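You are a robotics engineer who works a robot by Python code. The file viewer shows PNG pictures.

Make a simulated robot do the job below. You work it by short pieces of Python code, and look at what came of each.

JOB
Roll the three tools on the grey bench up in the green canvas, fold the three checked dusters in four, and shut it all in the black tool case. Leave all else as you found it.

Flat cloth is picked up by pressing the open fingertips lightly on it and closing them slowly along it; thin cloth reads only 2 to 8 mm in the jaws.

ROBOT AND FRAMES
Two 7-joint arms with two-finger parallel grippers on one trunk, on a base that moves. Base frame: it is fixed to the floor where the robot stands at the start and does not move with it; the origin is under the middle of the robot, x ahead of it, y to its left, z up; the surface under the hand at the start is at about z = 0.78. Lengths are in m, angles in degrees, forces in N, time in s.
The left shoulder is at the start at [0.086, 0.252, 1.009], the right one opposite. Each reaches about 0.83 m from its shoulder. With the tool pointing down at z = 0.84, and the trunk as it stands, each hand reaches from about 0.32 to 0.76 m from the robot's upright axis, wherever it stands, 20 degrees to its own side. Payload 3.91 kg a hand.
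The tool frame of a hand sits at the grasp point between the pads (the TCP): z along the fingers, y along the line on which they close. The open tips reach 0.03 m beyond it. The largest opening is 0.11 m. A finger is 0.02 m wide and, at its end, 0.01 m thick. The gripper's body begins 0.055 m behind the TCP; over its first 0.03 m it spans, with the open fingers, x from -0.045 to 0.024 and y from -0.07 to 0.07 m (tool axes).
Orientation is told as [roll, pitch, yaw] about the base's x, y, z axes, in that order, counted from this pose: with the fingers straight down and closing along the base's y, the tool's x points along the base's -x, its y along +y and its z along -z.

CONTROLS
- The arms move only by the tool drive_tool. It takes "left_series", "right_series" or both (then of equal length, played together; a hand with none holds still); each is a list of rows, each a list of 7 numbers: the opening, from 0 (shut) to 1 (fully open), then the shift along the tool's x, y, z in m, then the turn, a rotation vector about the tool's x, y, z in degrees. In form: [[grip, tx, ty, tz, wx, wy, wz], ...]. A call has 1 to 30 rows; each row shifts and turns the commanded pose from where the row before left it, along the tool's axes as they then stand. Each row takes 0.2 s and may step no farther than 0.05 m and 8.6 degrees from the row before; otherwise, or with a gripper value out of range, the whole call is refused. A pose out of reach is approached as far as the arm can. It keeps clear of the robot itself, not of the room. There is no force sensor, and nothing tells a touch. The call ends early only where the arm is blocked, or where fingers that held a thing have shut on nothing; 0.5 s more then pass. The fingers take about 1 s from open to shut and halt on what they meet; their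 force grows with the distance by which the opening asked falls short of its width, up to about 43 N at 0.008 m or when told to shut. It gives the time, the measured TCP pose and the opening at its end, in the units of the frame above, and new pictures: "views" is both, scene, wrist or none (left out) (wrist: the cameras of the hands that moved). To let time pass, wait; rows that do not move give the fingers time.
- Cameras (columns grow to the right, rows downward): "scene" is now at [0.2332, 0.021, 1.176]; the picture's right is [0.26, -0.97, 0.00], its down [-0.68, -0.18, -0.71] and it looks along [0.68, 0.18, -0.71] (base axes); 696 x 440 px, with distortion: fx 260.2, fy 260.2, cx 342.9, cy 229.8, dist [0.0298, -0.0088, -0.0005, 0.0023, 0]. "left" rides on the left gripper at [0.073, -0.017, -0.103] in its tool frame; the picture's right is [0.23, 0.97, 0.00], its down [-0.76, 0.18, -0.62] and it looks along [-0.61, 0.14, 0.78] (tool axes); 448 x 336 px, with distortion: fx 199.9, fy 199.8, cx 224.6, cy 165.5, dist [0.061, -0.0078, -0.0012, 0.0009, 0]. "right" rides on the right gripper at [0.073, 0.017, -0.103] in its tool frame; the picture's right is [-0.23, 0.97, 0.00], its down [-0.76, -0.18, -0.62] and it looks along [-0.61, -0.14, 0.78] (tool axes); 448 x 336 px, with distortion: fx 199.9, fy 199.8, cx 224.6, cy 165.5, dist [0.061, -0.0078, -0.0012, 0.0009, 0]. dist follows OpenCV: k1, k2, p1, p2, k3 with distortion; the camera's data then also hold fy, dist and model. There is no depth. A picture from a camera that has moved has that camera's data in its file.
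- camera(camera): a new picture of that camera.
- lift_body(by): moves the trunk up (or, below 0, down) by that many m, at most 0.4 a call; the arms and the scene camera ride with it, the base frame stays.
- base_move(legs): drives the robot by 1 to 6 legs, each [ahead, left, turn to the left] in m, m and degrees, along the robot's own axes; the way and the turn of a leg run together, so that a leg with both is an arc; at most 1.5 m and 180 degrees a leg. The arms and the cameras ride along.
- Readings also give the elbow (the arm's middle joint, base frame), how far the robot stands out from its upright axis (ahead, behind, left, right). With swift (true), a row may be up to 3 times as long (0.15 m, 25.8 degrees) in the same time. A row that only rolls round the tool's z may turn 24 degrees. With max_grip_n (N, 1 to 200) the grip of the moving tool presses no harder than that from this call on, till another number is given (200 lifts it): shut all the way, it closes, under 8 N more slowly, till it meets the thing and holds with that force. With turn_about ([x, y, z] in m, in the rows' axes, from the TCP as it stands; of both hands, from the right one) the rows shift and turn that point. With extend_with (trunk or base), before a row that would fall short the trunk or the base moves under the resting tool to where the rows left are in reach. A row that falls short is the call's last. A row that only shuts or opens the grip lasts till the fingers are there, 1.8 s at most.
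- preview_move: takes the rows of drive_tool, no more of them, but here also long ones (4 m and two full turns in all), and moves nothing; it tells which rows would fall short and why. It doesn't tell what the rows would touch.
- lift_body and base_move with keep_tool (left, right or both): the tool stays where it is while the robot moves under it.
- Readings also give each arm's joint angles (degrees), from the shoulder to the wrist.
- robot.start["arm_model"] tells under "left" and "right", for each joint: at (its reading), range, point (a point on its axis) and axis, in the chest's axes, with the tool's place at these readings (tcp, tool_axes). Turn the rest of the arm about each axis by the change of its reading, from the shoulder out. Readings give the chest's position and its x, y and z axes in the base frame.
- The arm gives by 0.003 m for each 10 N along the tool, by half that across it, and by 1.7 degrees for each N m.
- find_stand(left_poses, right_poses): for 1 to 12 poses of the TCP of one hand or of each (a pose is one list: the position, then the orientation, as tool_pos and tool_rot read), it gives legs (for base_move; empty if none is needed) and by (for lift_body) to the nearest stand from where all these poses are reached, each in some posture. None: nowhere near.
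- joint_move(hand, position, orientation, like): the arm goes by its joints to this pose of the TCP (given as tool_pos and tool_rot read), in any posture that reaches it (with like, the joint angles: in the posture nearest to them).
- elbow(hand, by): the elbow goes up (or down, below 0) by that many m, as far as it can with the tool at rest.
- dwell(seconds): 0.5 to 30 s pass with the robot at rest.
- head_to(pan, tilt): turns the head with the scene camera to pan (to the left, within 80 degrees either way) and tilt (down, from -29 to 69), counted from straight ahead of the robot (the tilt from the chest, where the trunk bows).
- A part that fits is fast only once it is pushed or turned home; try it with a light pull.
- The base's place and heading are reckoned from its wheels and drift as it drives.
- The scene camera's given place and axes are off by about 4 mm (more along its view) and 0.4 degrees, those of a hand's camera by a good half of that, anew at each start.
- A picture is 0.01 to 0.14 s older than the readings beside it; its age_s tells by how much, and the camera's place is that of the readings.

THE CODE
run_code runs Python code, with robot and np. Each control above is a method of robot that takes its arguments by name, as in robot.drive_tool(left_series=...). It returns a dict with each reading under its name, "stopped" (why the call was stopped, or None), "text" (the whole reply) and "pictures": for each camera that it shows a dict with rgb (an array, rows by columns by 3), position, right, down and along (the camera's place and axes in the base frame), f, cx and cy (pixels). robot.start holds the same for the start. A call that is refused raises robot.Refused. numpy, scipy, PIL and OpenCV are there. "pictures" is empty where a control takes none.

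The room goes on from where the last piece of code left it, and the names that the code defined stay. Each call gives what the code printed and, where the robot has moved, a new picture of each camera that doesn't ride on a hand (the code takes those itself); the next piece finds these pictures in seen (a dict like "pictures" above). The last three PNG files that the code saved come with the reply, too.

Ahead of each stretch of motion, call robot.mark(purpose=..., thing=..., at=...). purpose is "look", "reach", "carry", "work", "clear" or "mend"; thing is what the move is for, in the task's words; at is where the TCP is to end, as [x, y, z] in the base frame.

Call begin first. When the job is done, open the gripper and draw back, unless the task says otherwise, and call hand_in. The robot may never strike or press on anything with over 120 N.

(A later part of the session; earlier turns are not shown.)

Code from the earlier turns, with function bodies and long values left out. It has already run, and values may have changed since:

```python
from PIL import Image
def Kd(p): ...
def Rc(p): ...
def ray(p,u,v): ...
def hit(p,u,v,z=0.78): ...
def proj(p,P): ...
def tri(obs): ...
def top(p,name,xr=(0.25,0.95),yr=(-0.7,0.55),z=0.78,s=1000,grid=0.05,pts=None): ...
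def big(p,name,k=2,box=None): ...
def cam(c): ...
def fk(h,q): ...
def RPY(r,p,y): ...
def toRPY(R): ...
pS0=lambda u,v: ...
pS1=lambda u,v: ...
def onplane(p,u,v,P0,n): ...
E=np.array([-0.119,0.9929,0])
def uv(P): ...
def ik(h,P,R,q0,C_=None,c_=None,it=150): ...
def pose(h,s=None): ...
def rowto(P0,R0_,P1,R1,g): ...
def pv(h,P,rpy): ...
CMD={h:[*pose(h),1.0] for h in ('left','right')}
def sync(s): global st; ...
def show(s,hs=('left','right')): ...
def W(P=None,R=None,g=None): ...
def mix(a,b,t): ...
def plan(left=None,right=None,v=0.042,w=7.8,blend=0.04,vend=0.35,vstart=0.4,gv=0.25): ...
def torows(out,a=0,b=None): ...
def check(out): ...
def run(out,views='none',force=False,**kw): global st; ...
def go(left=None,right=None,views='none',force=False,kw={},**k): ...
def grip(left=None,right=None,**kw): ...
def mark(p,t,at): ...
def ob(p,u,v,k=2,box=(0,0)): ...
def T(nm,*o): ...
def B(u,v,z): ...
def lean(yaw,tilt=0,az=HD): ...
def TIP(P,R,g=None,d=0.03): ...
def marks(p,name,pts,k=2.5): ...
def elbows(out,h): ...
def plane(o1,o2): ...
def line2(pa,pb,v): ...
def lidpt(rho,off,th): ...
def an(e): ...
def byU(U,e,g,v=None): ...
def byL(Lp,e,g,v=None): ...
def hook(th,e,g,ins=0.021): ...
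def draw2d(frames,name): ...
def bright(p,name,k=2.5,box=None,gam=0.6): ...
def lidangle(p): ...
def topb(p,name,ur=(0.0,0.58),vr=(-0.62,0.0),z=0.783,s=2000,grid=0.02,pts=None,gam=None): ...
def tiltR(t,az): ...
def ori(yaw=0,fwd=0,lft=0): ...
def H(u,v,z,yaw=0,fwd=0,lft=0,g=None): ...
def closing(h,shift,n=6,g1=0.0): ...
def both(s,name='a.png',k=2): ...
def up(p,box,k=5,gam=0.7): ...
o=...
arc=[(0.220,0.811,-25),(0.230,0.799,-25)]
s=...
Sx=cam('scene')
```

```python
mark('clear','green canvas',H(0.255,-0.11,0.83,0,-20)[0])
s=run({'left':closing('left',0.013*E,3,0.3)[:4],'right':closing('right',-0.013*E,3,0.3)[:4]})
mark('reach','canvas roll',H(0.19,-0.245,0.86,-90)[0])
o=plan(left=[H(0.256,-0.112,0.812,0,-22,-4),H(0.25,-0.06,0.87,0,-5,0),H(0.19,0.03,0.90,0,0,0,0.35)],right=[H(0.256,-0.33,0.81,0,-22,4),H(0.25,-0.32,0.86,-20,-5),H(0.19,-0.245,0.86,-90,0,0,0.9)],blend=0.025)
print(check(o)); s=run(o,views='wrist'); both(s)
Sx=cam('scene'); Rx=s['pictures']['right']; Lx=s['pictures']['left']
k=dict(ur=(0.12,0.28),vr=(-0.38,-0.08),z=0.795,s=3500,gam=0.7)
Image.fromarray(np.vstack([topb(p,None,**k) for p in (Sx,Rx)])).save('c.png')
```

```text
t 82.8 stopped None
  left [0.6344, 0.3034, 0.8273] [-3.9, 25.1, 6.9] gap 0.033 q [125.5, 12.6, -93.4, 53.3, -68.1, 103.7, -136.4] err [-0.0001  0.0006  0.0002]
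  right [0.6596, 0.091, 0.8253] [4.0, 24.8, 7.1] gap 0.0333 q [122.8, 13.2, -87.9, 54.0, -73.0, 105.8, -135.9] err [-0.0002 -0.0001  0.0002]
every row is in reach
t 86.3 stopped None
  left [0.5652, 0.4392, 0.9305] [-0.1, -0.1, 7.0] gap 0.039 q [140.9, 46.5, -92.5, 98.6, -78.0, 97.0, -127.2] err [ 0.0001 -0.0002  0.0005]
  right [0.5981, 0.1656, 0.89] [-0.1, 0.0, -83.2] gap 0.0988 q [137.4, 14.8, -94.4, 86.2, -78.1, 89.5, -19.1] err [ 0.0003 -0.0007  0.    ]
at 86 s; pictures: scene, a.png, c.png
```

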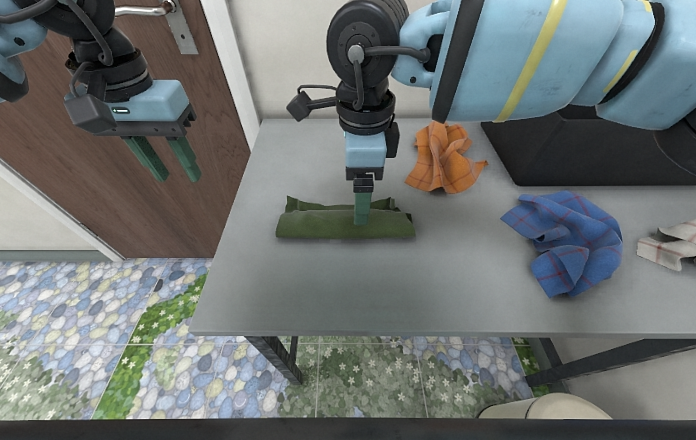

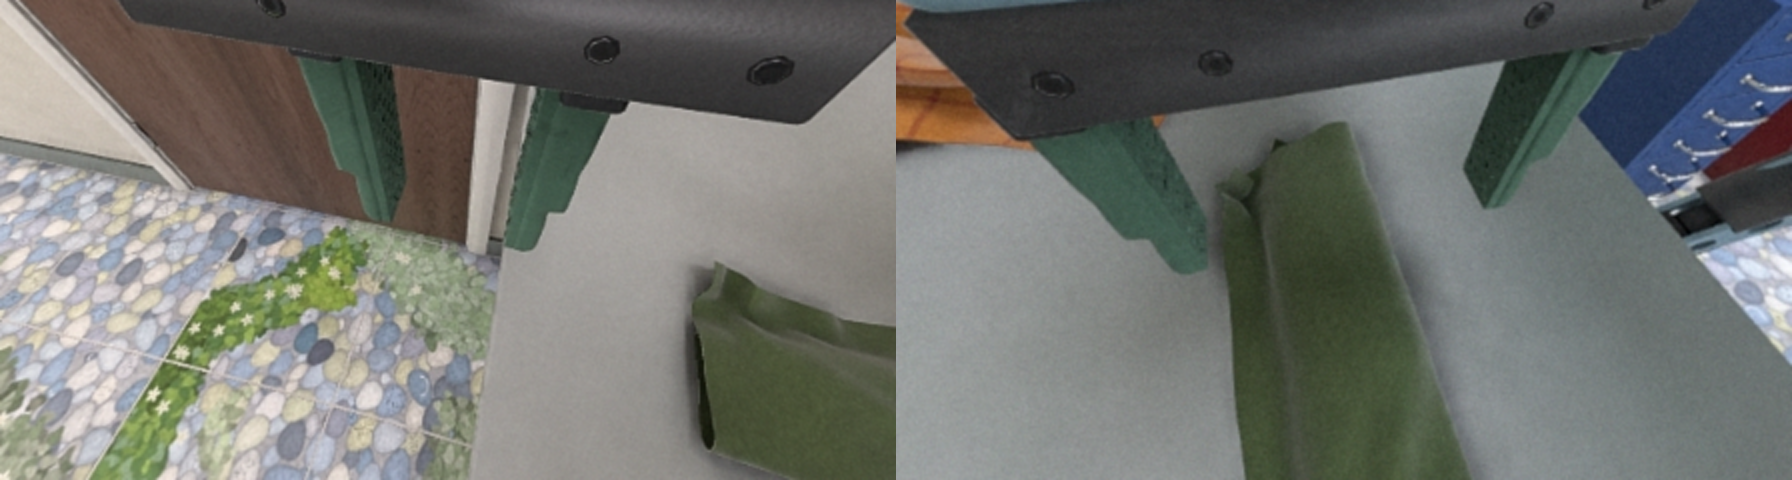

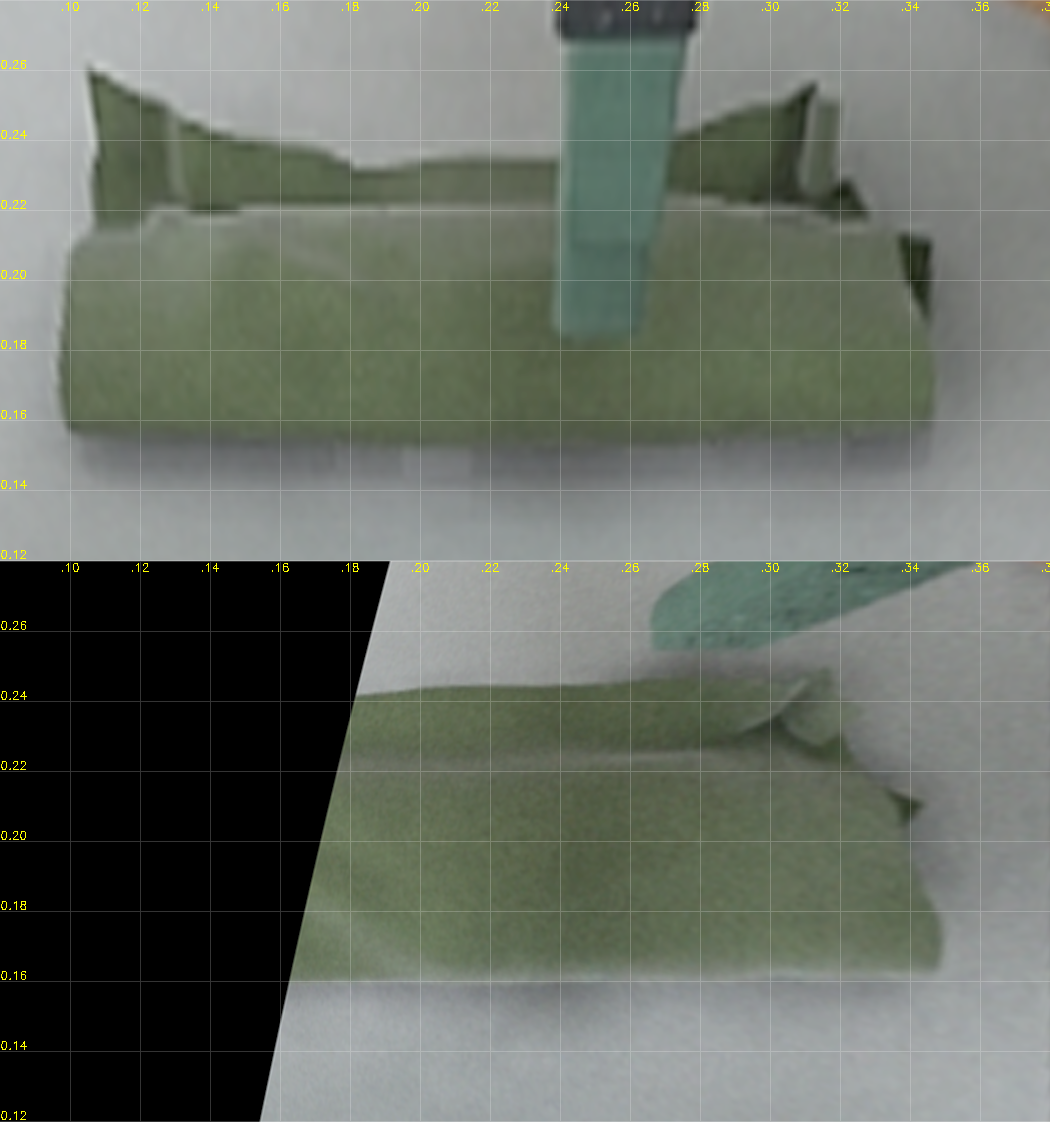

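```python
mark('reach','canvas roll',H(0.19,-0.238,0.7822,-90)[0])
s=go(right=[H(0.1905,-0.238,0.82,-90,g=0.078/0.11),H(0.1905,-0.238,0.7822,-90)],v=0.022,vend=0.25,blend=0.015,views='wrist'); Ra=s['pictures']['right']
s=run({'right':closing('right',0*E,3,0.5)[:3]+[[CMD['right'][0],CMD['right'][1],0.0]]},max_grip_n=14,views='wrist'); Rb=s['pictures']['right']
Image.fromarray(np.hstack([up(p,(60,0,400,240),2.6)[::-1,::-1] for p in (Ra,Rb)])).save('a.png')
```

```text
t 87.7 stopped None
  right [0.5971, 0.1732, 0.8125] [-0.1, -0.1, -83.2] gap 0.0775 q [130.5, 13.6, -98.2, 86.5, -84.4, 83.4, -17.7] err [-0.0004 -0.0002  0.0003]
t 90.6 stopped None
  right [0.5971, 0.1734, 0.8134] [0.1, 0.0, -83.2] gap 0.043 q [130.5, 13.6, -98.2, 86.7, -84.5, 83.4, -17.6] err [-0.0004  0.      0.0012]
at 91 s; pictures: scene, a.png
```

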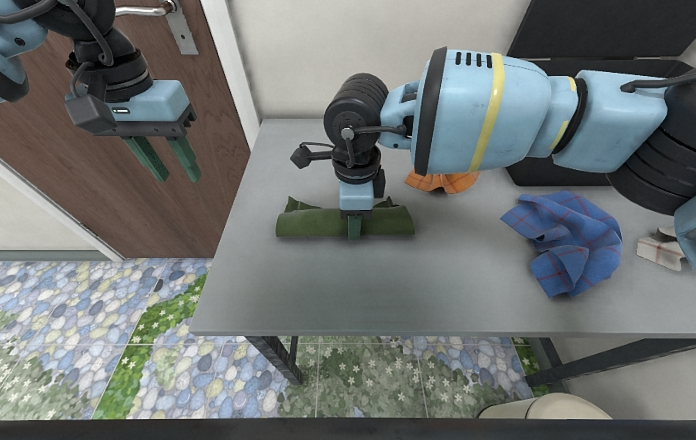

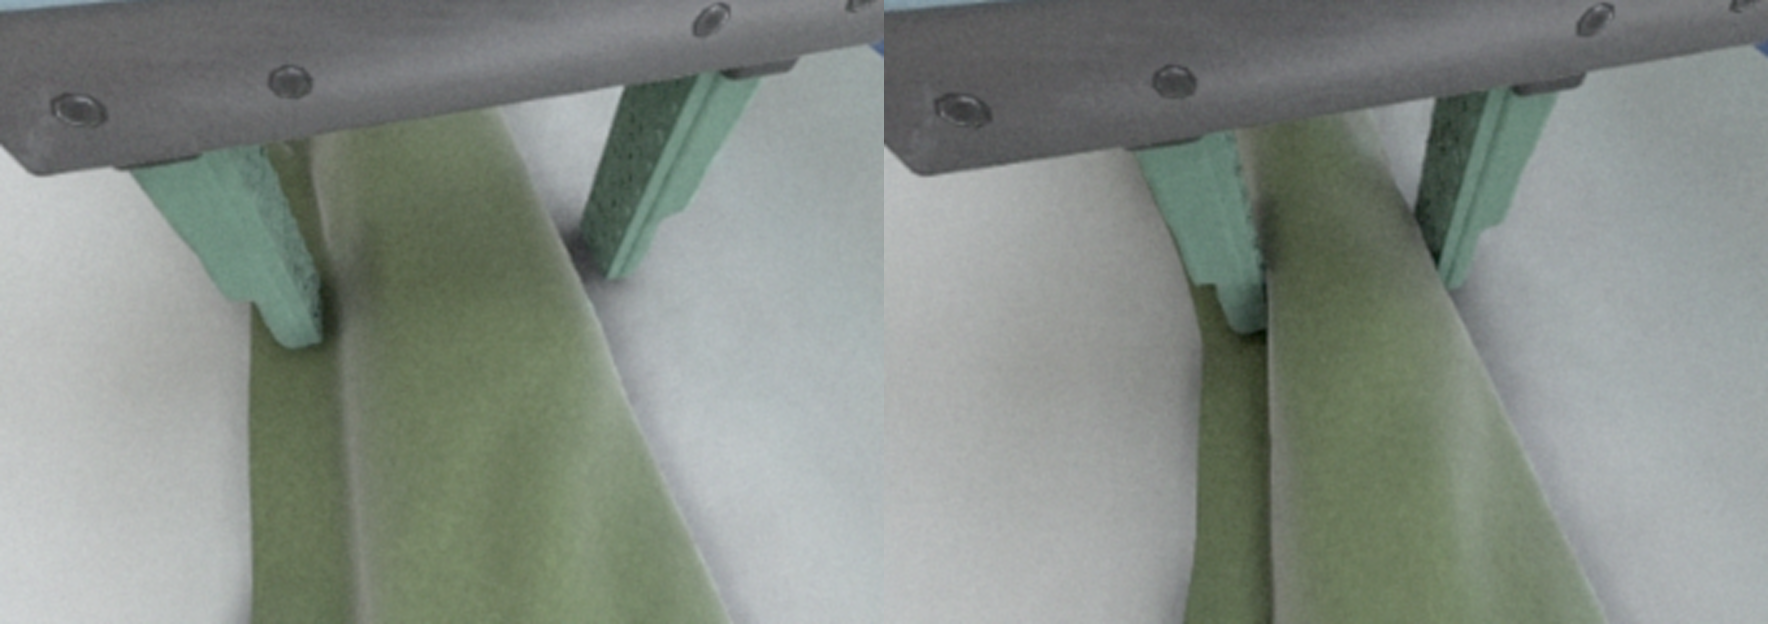

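```python
mark('carry','canvas roll',H(0.19,-0.36,0.90,-90)[0])
s=go(right=[H(0.1905,-0.238,0.84,-90),H(0.19,-0.30,0.89,-90)],v=0.03,blend=0.03,views='wrist')
Sx=cam('scene');Lx=cam('left');Rx=s['pictures']['right']
big(Sx,'a.png',5,(260,90,520,260)); Image.fromarray(up(Lx,(0,0,224,220),4)[::-1,::-1]).save('b.png'); both(s,'c.png',3)
```

```text
t 92.4 stopped None
  right [0.6042, 0.1111, 0.9207] [0.2, 0.0, -83.2] gap 0.0415 q [139.8, 23.1, -92.7, 91.1, -76.7, 92.7, -22.0] err [-0.0002 -0.0006  0.0007]
at 93 s; pictures: scene, a.png, b.png, c.png
```

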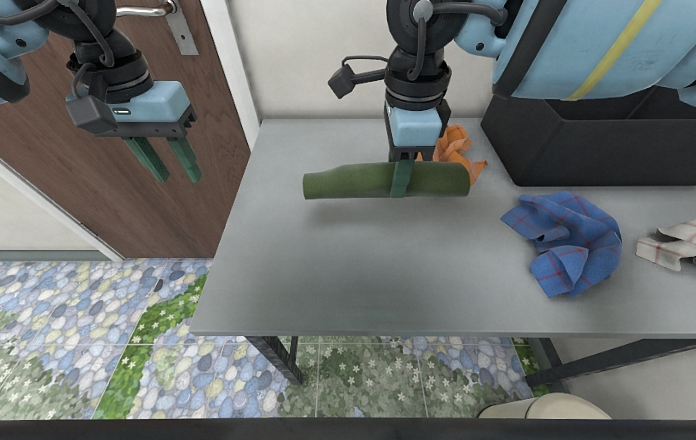

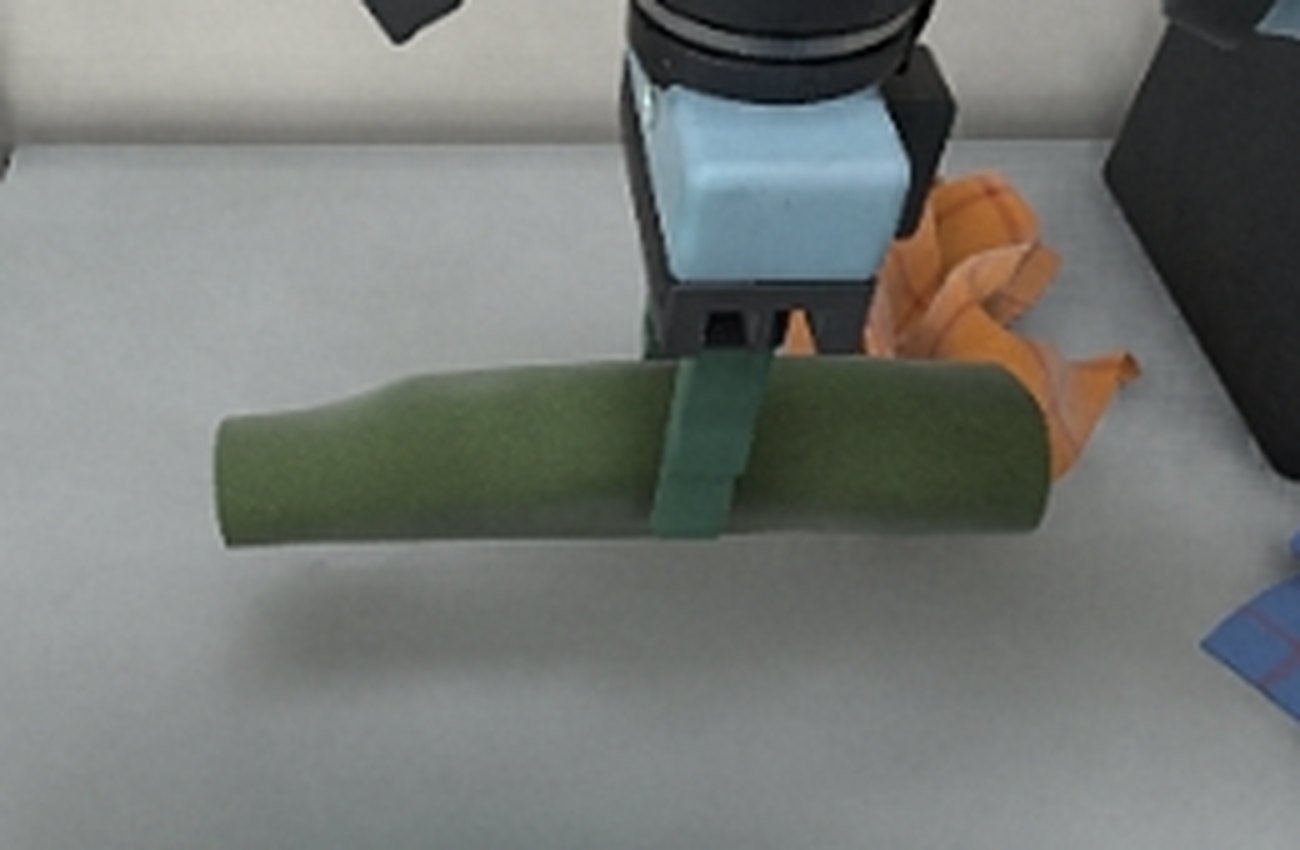

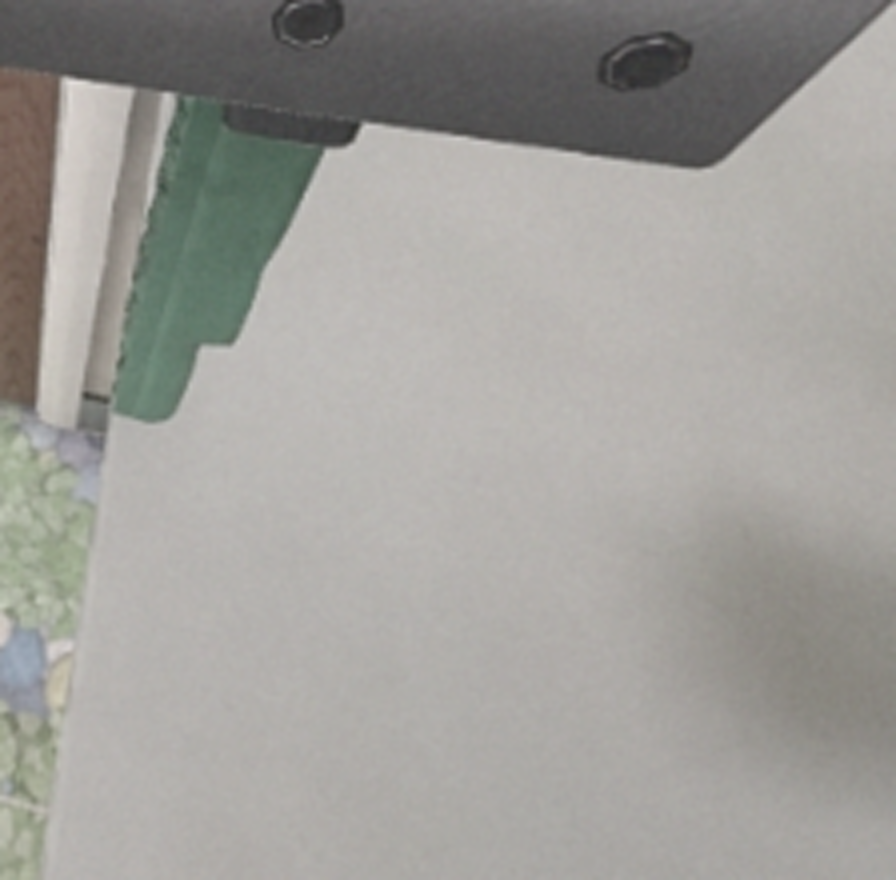

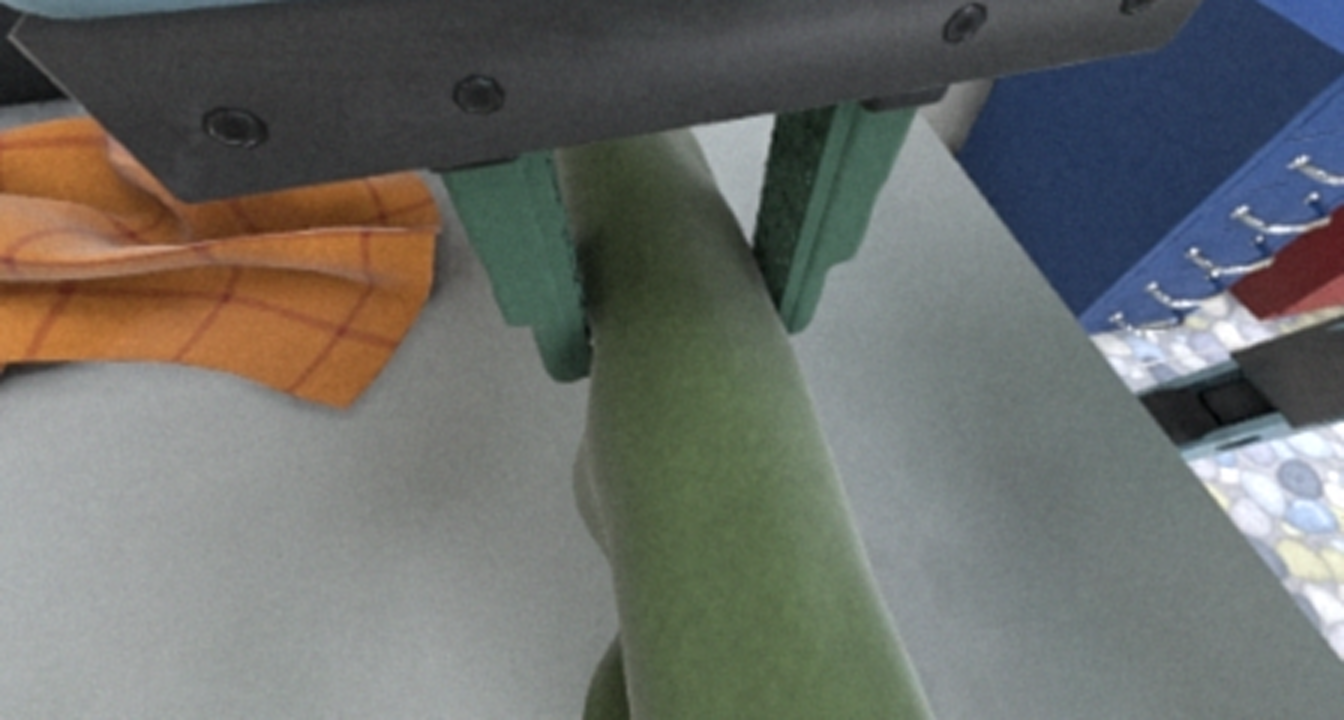

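```python
mark('carry','canvas roll',H(0.37,-0.745,0.975,-90)[0])
s=go(right=[H(0.20,-0.50,0.95,-90),H(0.225,-0.685,0.975,-90,4)],v=0.04,blend=0.08); print(uv(s['right_elbow']))
s=robot.base_move(legs=[[0.148,-0.055,0.0]]); print(s['text']); sync(s)
s=robot.head_to(pan=-25,tilt=48); sync(s)
Sx=s['pictures']['scene']; Rx=cam('right')
print(uv([*s['robot x, y, heading'][:2],0]),uv(s['right_tool_pos']))
cs=[B(0.296,-0.585,0.933),B(0.296,-0.957,0.933),B(0.535,-0.585,0.933),B(0.535,-0.957,0.933)]
Sg=dict(Sx);Sg['rgb']=np.clip((Sx['rgb']/255.)**0.6*255,0,255).astype(np.uint8); marks(Sg,'a.png',cs,2)
Rg=dict(Rx);Rg['rgb']=np.clip((Rx['rgb']/255.)**0.6*255,0,255).astype(np.uint8); marks(Rg,'b.png',cs+[B(0.296,v,0.933) for v in (-0.7,-0.8)]+[B(0.535,v,0.933) for v in (-0.7,-0.8)])
```

```text
t 95.9 stopped None
  right [0.6833, -0.2673, 1.005] [4.0, -0.2, -83.0] gap 0.0413 q [147.9, 58.1, -91.9, 73.5, -84.6, 106.1, -74.2] err [ 0.0005 -0.0007  0.0001]
[-0.0741 -0.7374  1.086 ]
time: 101.8
left_tool_pos: [0.7157, 0.4052, 0.9301]
left_tool_rot: [-0.1, -0.1, 7.1]
left_finger_gap: 0.039
left_joint angles: [140.9, 46.4, -92.6, 98.5, -78.0, 97.0, -127.2]
left_elbow: [0.4819, 0.602, 1.076]
right_tool_pos: [0.8347, -0.3005, 1.005]
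right_tool_rot: [4.1, -0.3, -83.0]
right_finger_gap: 0.0413
right_joint angles: [147.9, 58.2, -91.9, 73.7, -84.6, 106.2, -74.0]
right_elbow: [0.5462, -0.3891, 1.0859]
trunk travel left (down, up): [-0.269, 0.245]
robot x, y, heading: [0.216, 0.0929, 7.1]
stands out: [0.62, 0.32, 0.54, 0.58]
chest position: [0.2823, 0.102, 1.0211]
chest axes: [[0.811, 0.0984, -0.5767], [-0.1207, 0.9927, -0.0003], [0.5724, 0.0698, 0.817]]
head pan, tilt: [0.1, 52.1]
[-0.1977 -0.2726  0.    ] [ 0.3697 -0.7371  1.0048]
at 103 s; pictures: scene, a.png, b.png
```

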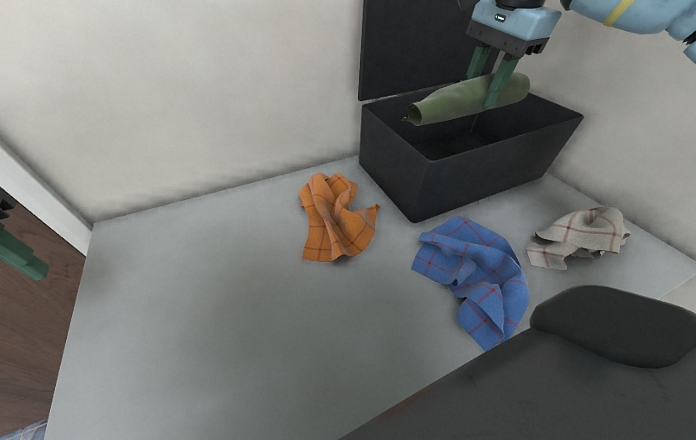

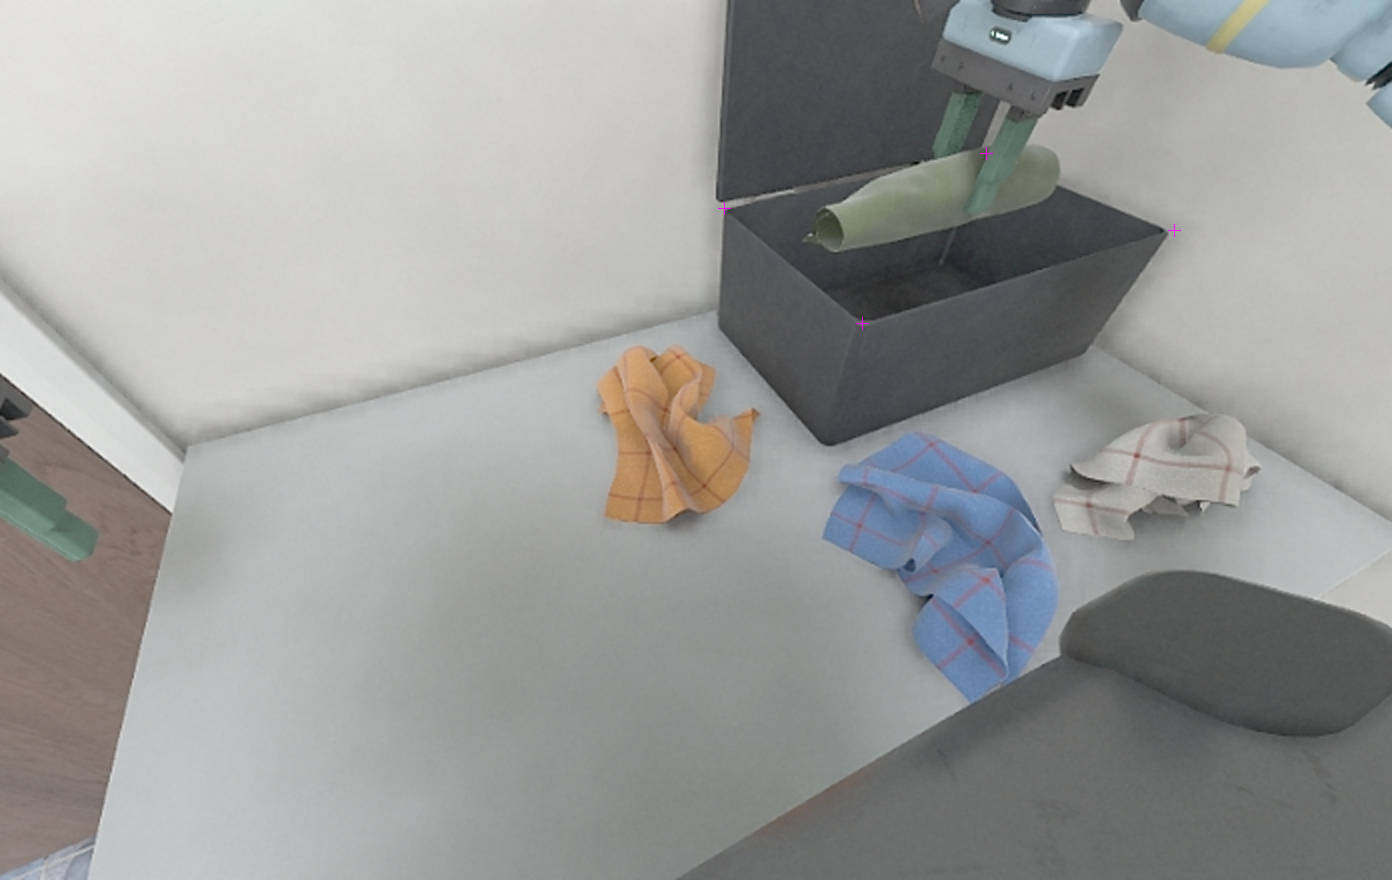

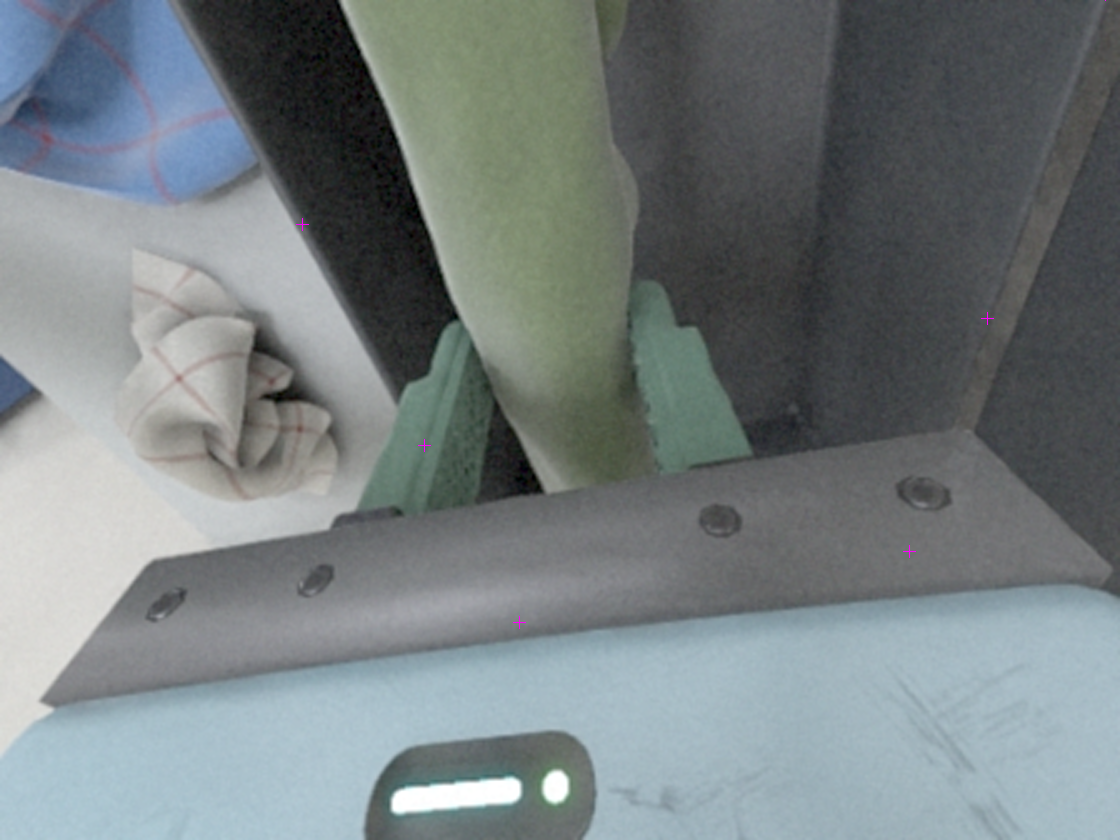

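```python
mark('carry','canvas roll',H(0.36,-0.765,0.7985,-90,-20)[0])
o=plan(right=[H(0.385,-0.765,0.93,-90,-3),H(0.365,-0.765,0.875,-90,-14),H(0.345,-0.765,0.826,-90,-21),H(0.360,-0.765,0.7985,-90,-20)],v=0.028,w=5,blend=0.015,vend=0.2)
print(check(o)); print(elbows(o,'right')[::3].round(3))
s=run(o,views='wrist'); bright(s['pictures']['right'],'a.png')
```

```text
every row is in reach
[[  0.078  -0.787   1.083   0.    146.583  57.184 -92.716  70.584 -84.692
  106.204 -76.14 ]
 [  0.106  -0.77    1.062   0.    139.597  52.575 -96.669  59.09  -83.781
  108.663 -83.228]
 [  0.117  -0.764   1.032   0.    131.965  51.046 -99.648  56.653 -82.1
  109.132 -84.407]]
time: 104.5
left_tool_pos: [0.7157, 0.4047, 0.9303]
left_tool_rot: [-0.1, -0.1, 7.1]
left_finger_gap: 0.039
left_joint angles: [140.9, 46.4, -92.6, 98.5, -78.0, 96.9, -127.2]
left_elbow: [0.4819, 0.602, 1.076]
right_tool_pos: [0.8421, -0.3287, 0.9123]
right_tool_rot: [-12.0, 0.0, -83.0]
right_finger_gap: 0.029
right_joint angles: [137.8, 52.5, -95.8, 58.9, -84.3, 109.5, -83.5]
right_elbow: [0.578, -0.3641, 1.0559]
right joints allow a turn about the tool's z of: [250.0, -80.0]
trunk travel left (down, up): [-0.269, 0.245]
robot x, y, heading: [0.2161, 0.0928, 7.1]
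stands out: [0.66, 0.32, 0.54, 0.56]
chest position: [0.2823, 0.1015, 1.0211]
chest axes: [[0.8111, 0.0986, -0.5766], [-0.1206, 0.9927, 0.0001], [0.5724, 0.0694, 0.817]]
head pan, tilt: [-24.9, 48.0]
stopped in row 5 (right hand): the held thing left the tool; the commanded pose is now the measured one
t 104.5 stopped stopped in row 5 (right hand): the held thing left the tool; the commanded pose is now the measured one
  left [0.7157, 0.4047, 0.9303] [-0.1, -0.1, 7.1] gap 0.039 q [140.9, 46.4, -92.6, 98.5, -78.0, 96.9, -127.2] err [-0.0001 -0.0001  0.0001]
  right [0.8421, -0.3287, 0.9123] [-12.0, 0.0, -83.0] gap 0.029 q [137.8, 52.5, -95.8, 58.9, -84.3, 109.5, -83.5] err [ 0.0034 -0.0002  0.0856]
Traceback (most recent call last):
  File "code45", line 5, in <module>
    s=run(o,views='wrist'); bright(s['pictures']['right'],'a.png')
  File "code9", line 64, in run
    print(s['text']); show(s); sync(s); raise Exception('STOPPED '+str(s['stopped']))
                                        ^^^^^^^^^^^^^^^^^^^^^^^^^^^^^^^^^^^^^^^^^^^^^
Exception: STOPPED stopped in row 5 (right hand): the held thing left the tool; the commanded pose is now the measured one
at 105 s; pictures: scene
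```

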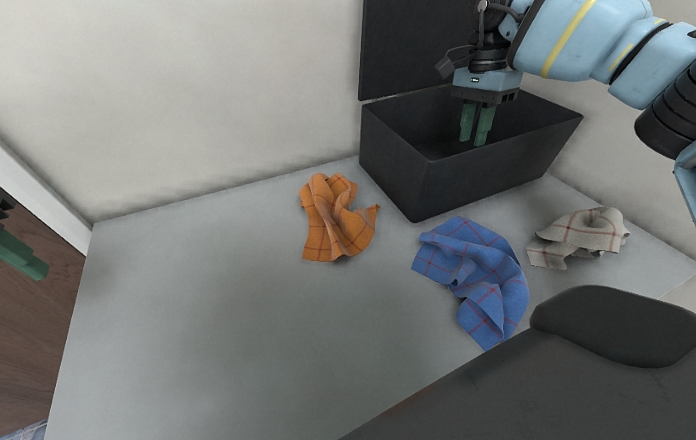

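```python
Rx=cam('right');Sx=cam('scene')
bright(Rx,'a.png',3,None,0.5); bright(Sx,'b.png',5,(350,60,600,230),0.45)
print(uv(Rx['position']),robot.camera(camera='right').get('right_finger_gap'))
topb(Rx,'c.png',ur=(0.28,0.55),vr=(-0.97,-0.57),z=0.80,s=3000,gam=0.5)
```

```text
[ 0.4115 -0.6926  1.009 ] None
at 106 s; pictures: a.png, b.png, c.png
```

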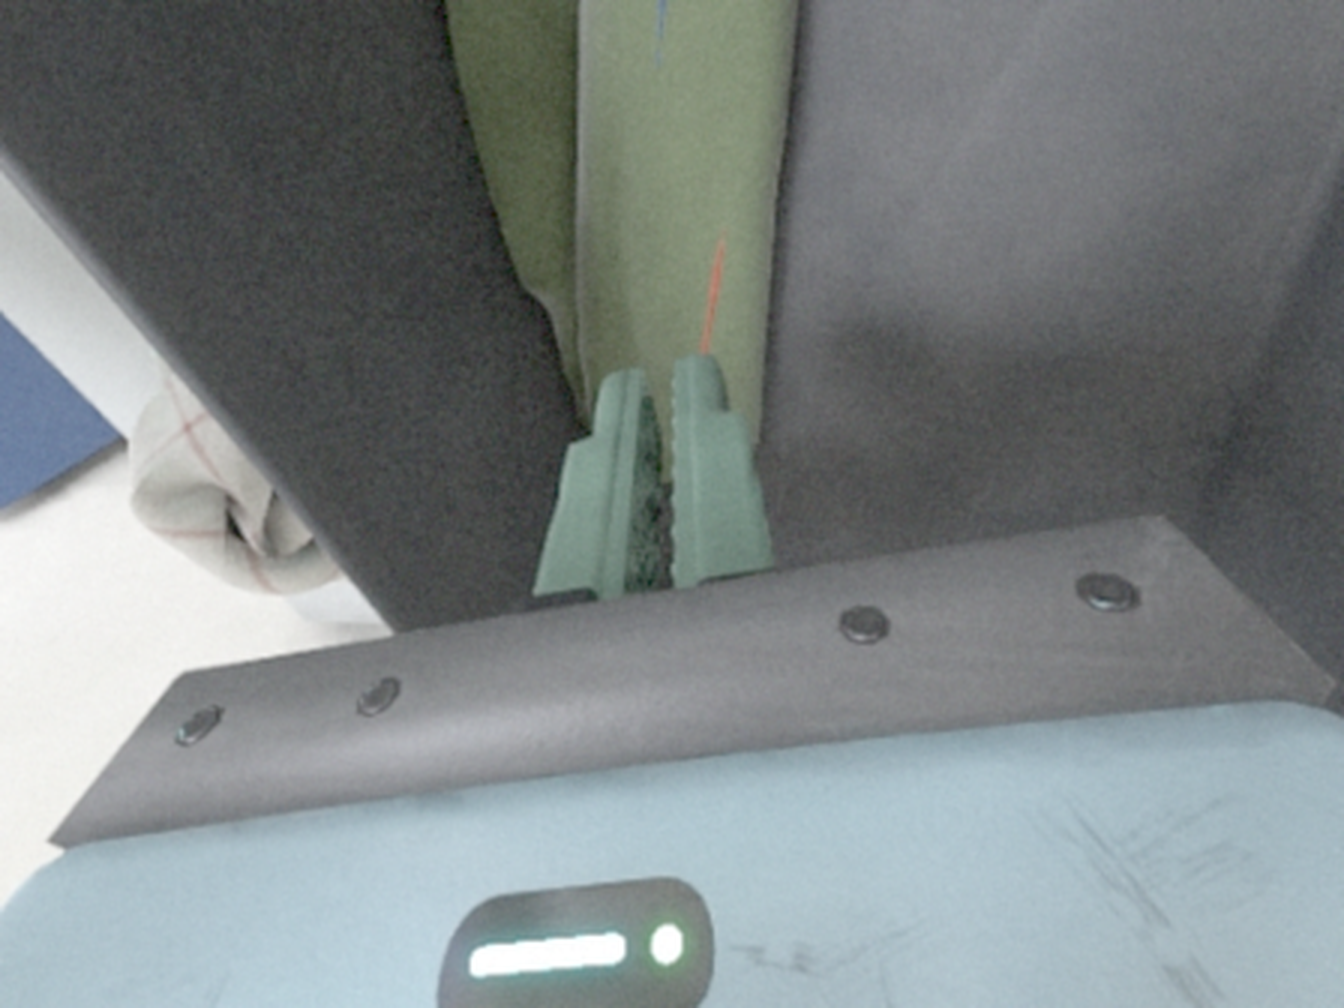

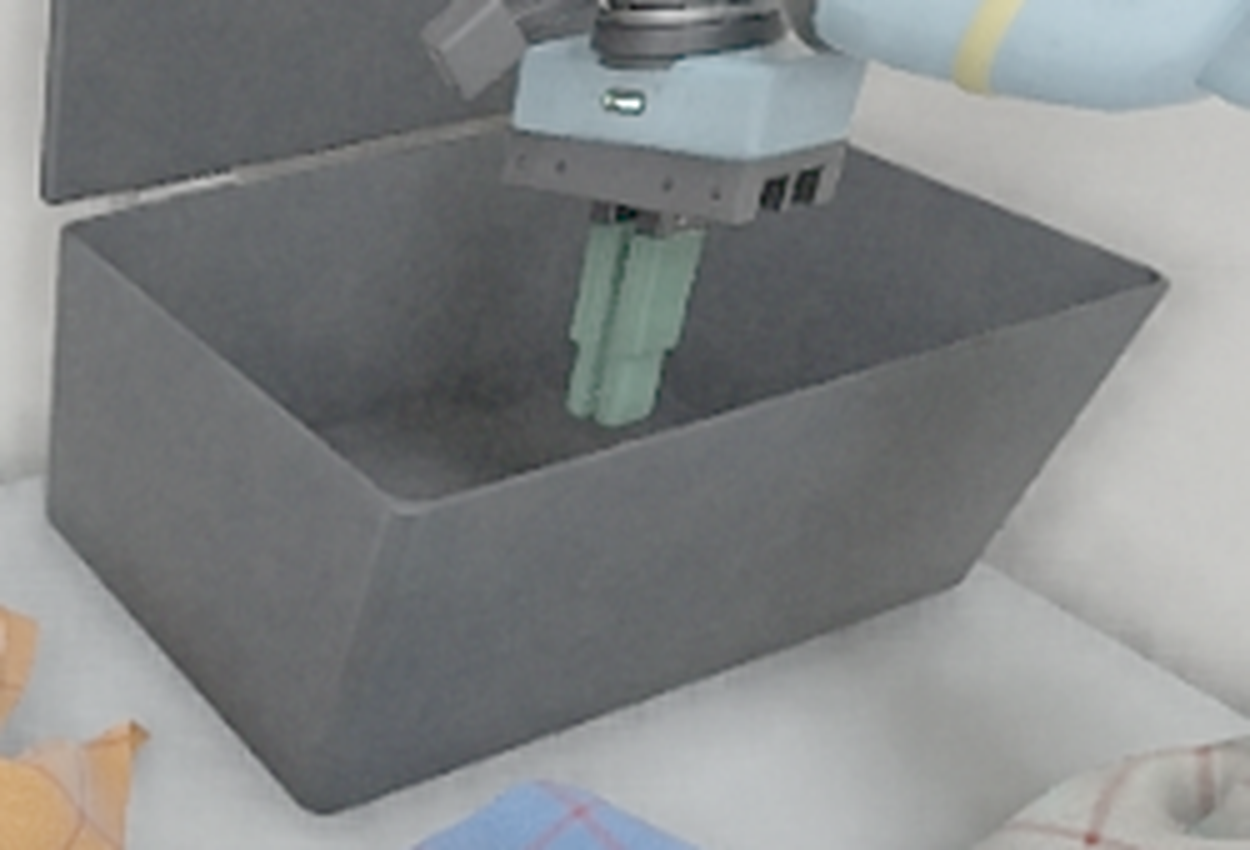

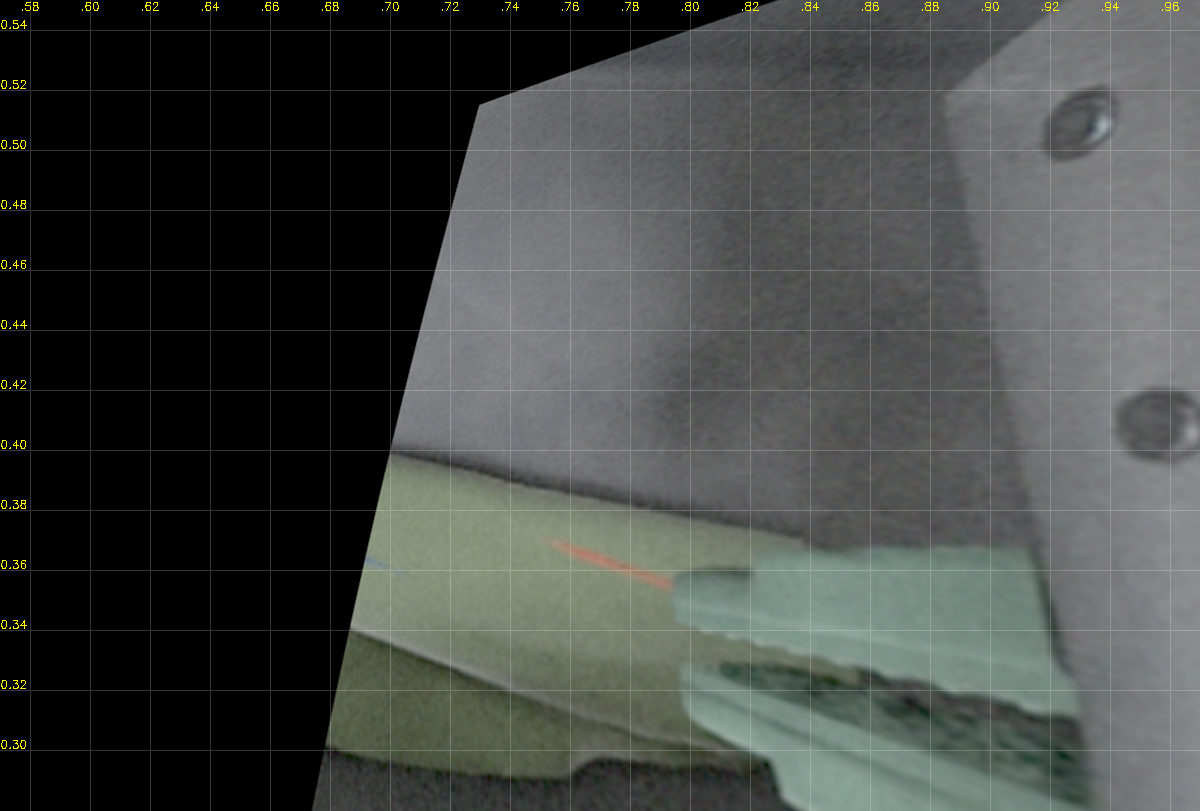

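```python
CMD['right'][2]=0.0
mark('mend','canvas roll',H(0.43,-0.66,0.885,-90)[0])
s=go(right=[H(0.43,-0.66,0.885,-90,0,0,1.0)],v=0.03,gv=0.2,views='wrist',kw=dict(max_grip_n=200))
Ry_=s['pictures']['right']; bright(Ry_,'a.png',3,None,0.55)
topb(Ry_,'c.png',ur=(0.28,0.48),vr=(-0.92,-0.57),z=0.80,s=3600,gam=0.55)
```

```text
t 108.0 stopped None
  right [0.8857, -0.217, 0.9145] [-0.1, 0.0, -83.1] gap 0.11 q [135.9, 45.5, -91.5, 66.0, -85.6, 98.8, -69.3] err [ 0.0002  0.0001 -0.0005]
at 108 s; pictures: scene, a.png, c.png
```

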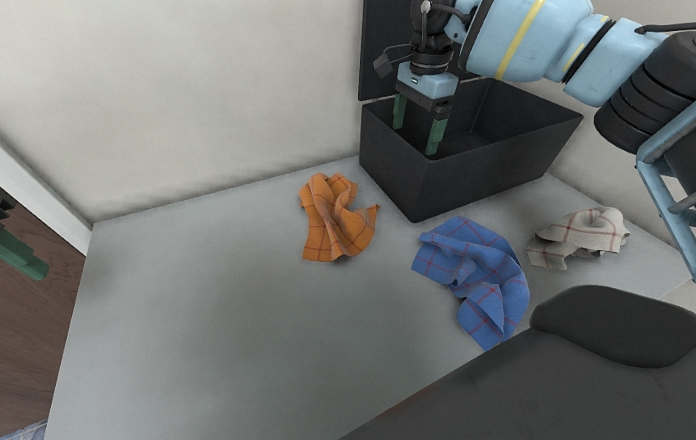

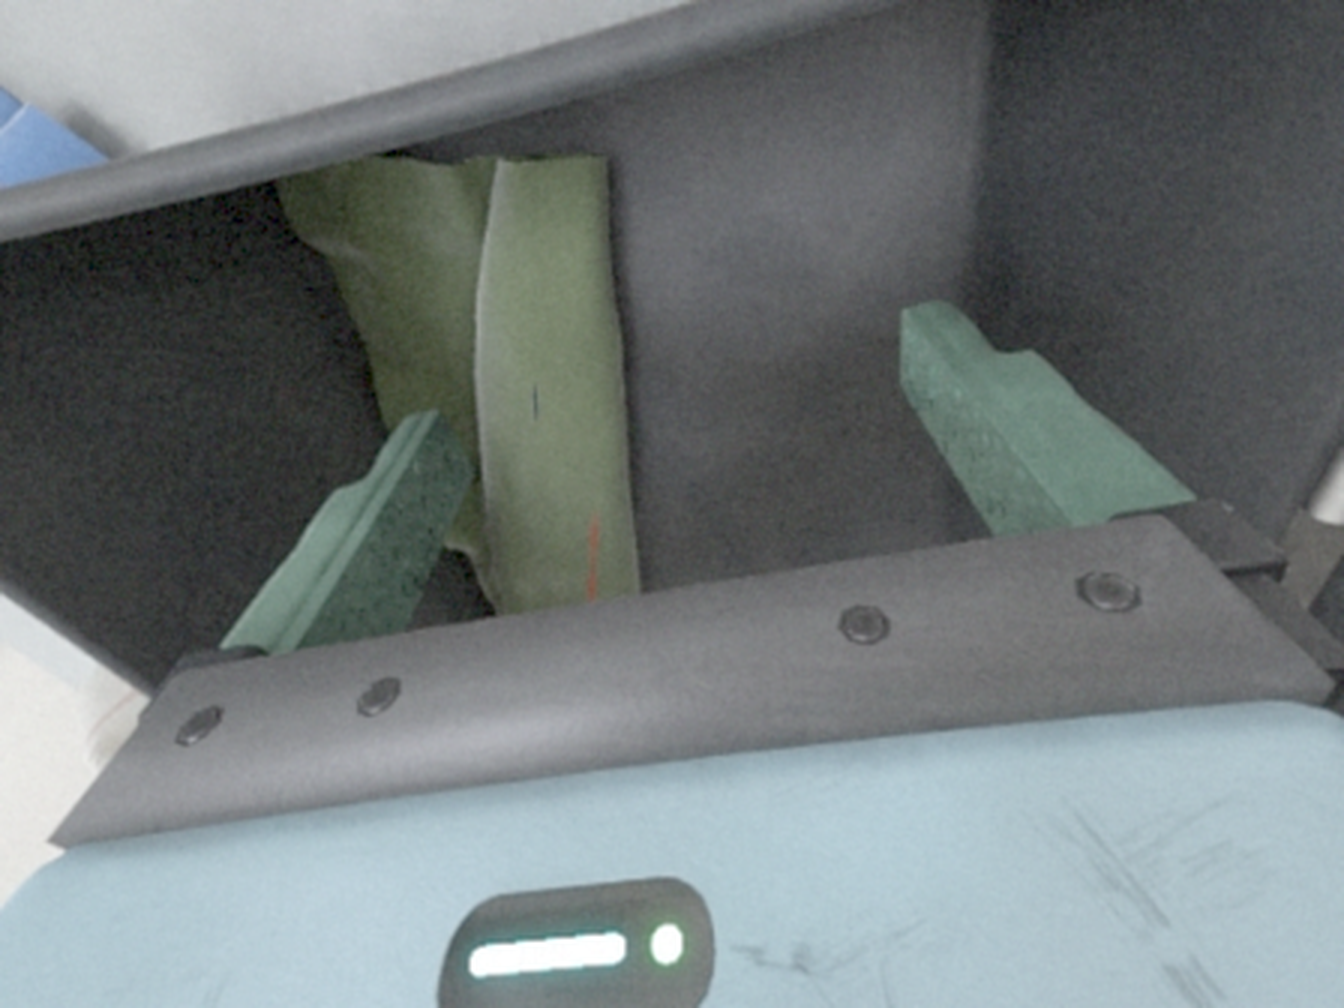

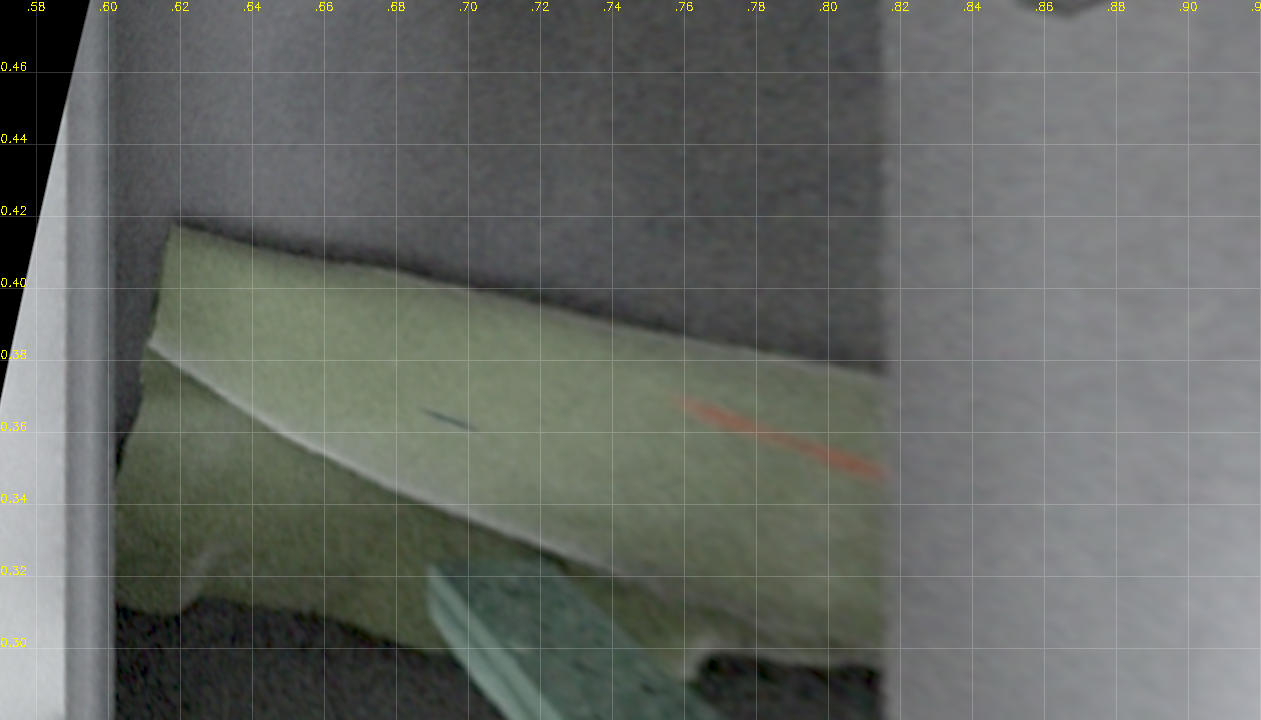

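```python
T('red streak',ob(Rx,722,236,3),ob(Ry_,595,518,3))
T('blue streak',ob(Rx,658,68,3),ob(Ry_,535,420,3))
T('tail kink',ob(Rx,525,287,3),ob(Ry_,445,546,3))
k=dict(ur=(0.28,0.44),vr=(-0.88,-0.58),s=3600,gam=0.55)
Image.fromarray(np.vstack([topb(Rx,None,z=0.785,**k),topb(Ry_,None,z=0.785,**k)])).save('a.png')
acc=np.mean([cam('right')['rgb'] for _ in range(6)],0); q=dict(Ry_);q['rgb']=acc
Image.fromarray(up(q,(80,40,230,210),7,0.55)).save('b.png')
```

```text
red streak [ 0.8391 -0.3125  0.8135] uv [ 0.3726 -0.7491  0.8135] [0.0004 0.0004]
blue streak [ 0.8192 -0.2711  0.7943] uv [ 0.3578 -0.7057  0.7943] [0.0002 0.0002]
tail kink [ 0.7622 -0.33    0.8042] uv [ 0.2942 -0.7574  0.8042] [0.0002 0.0002]
at 108 s; pictures: a.png, b.png
```

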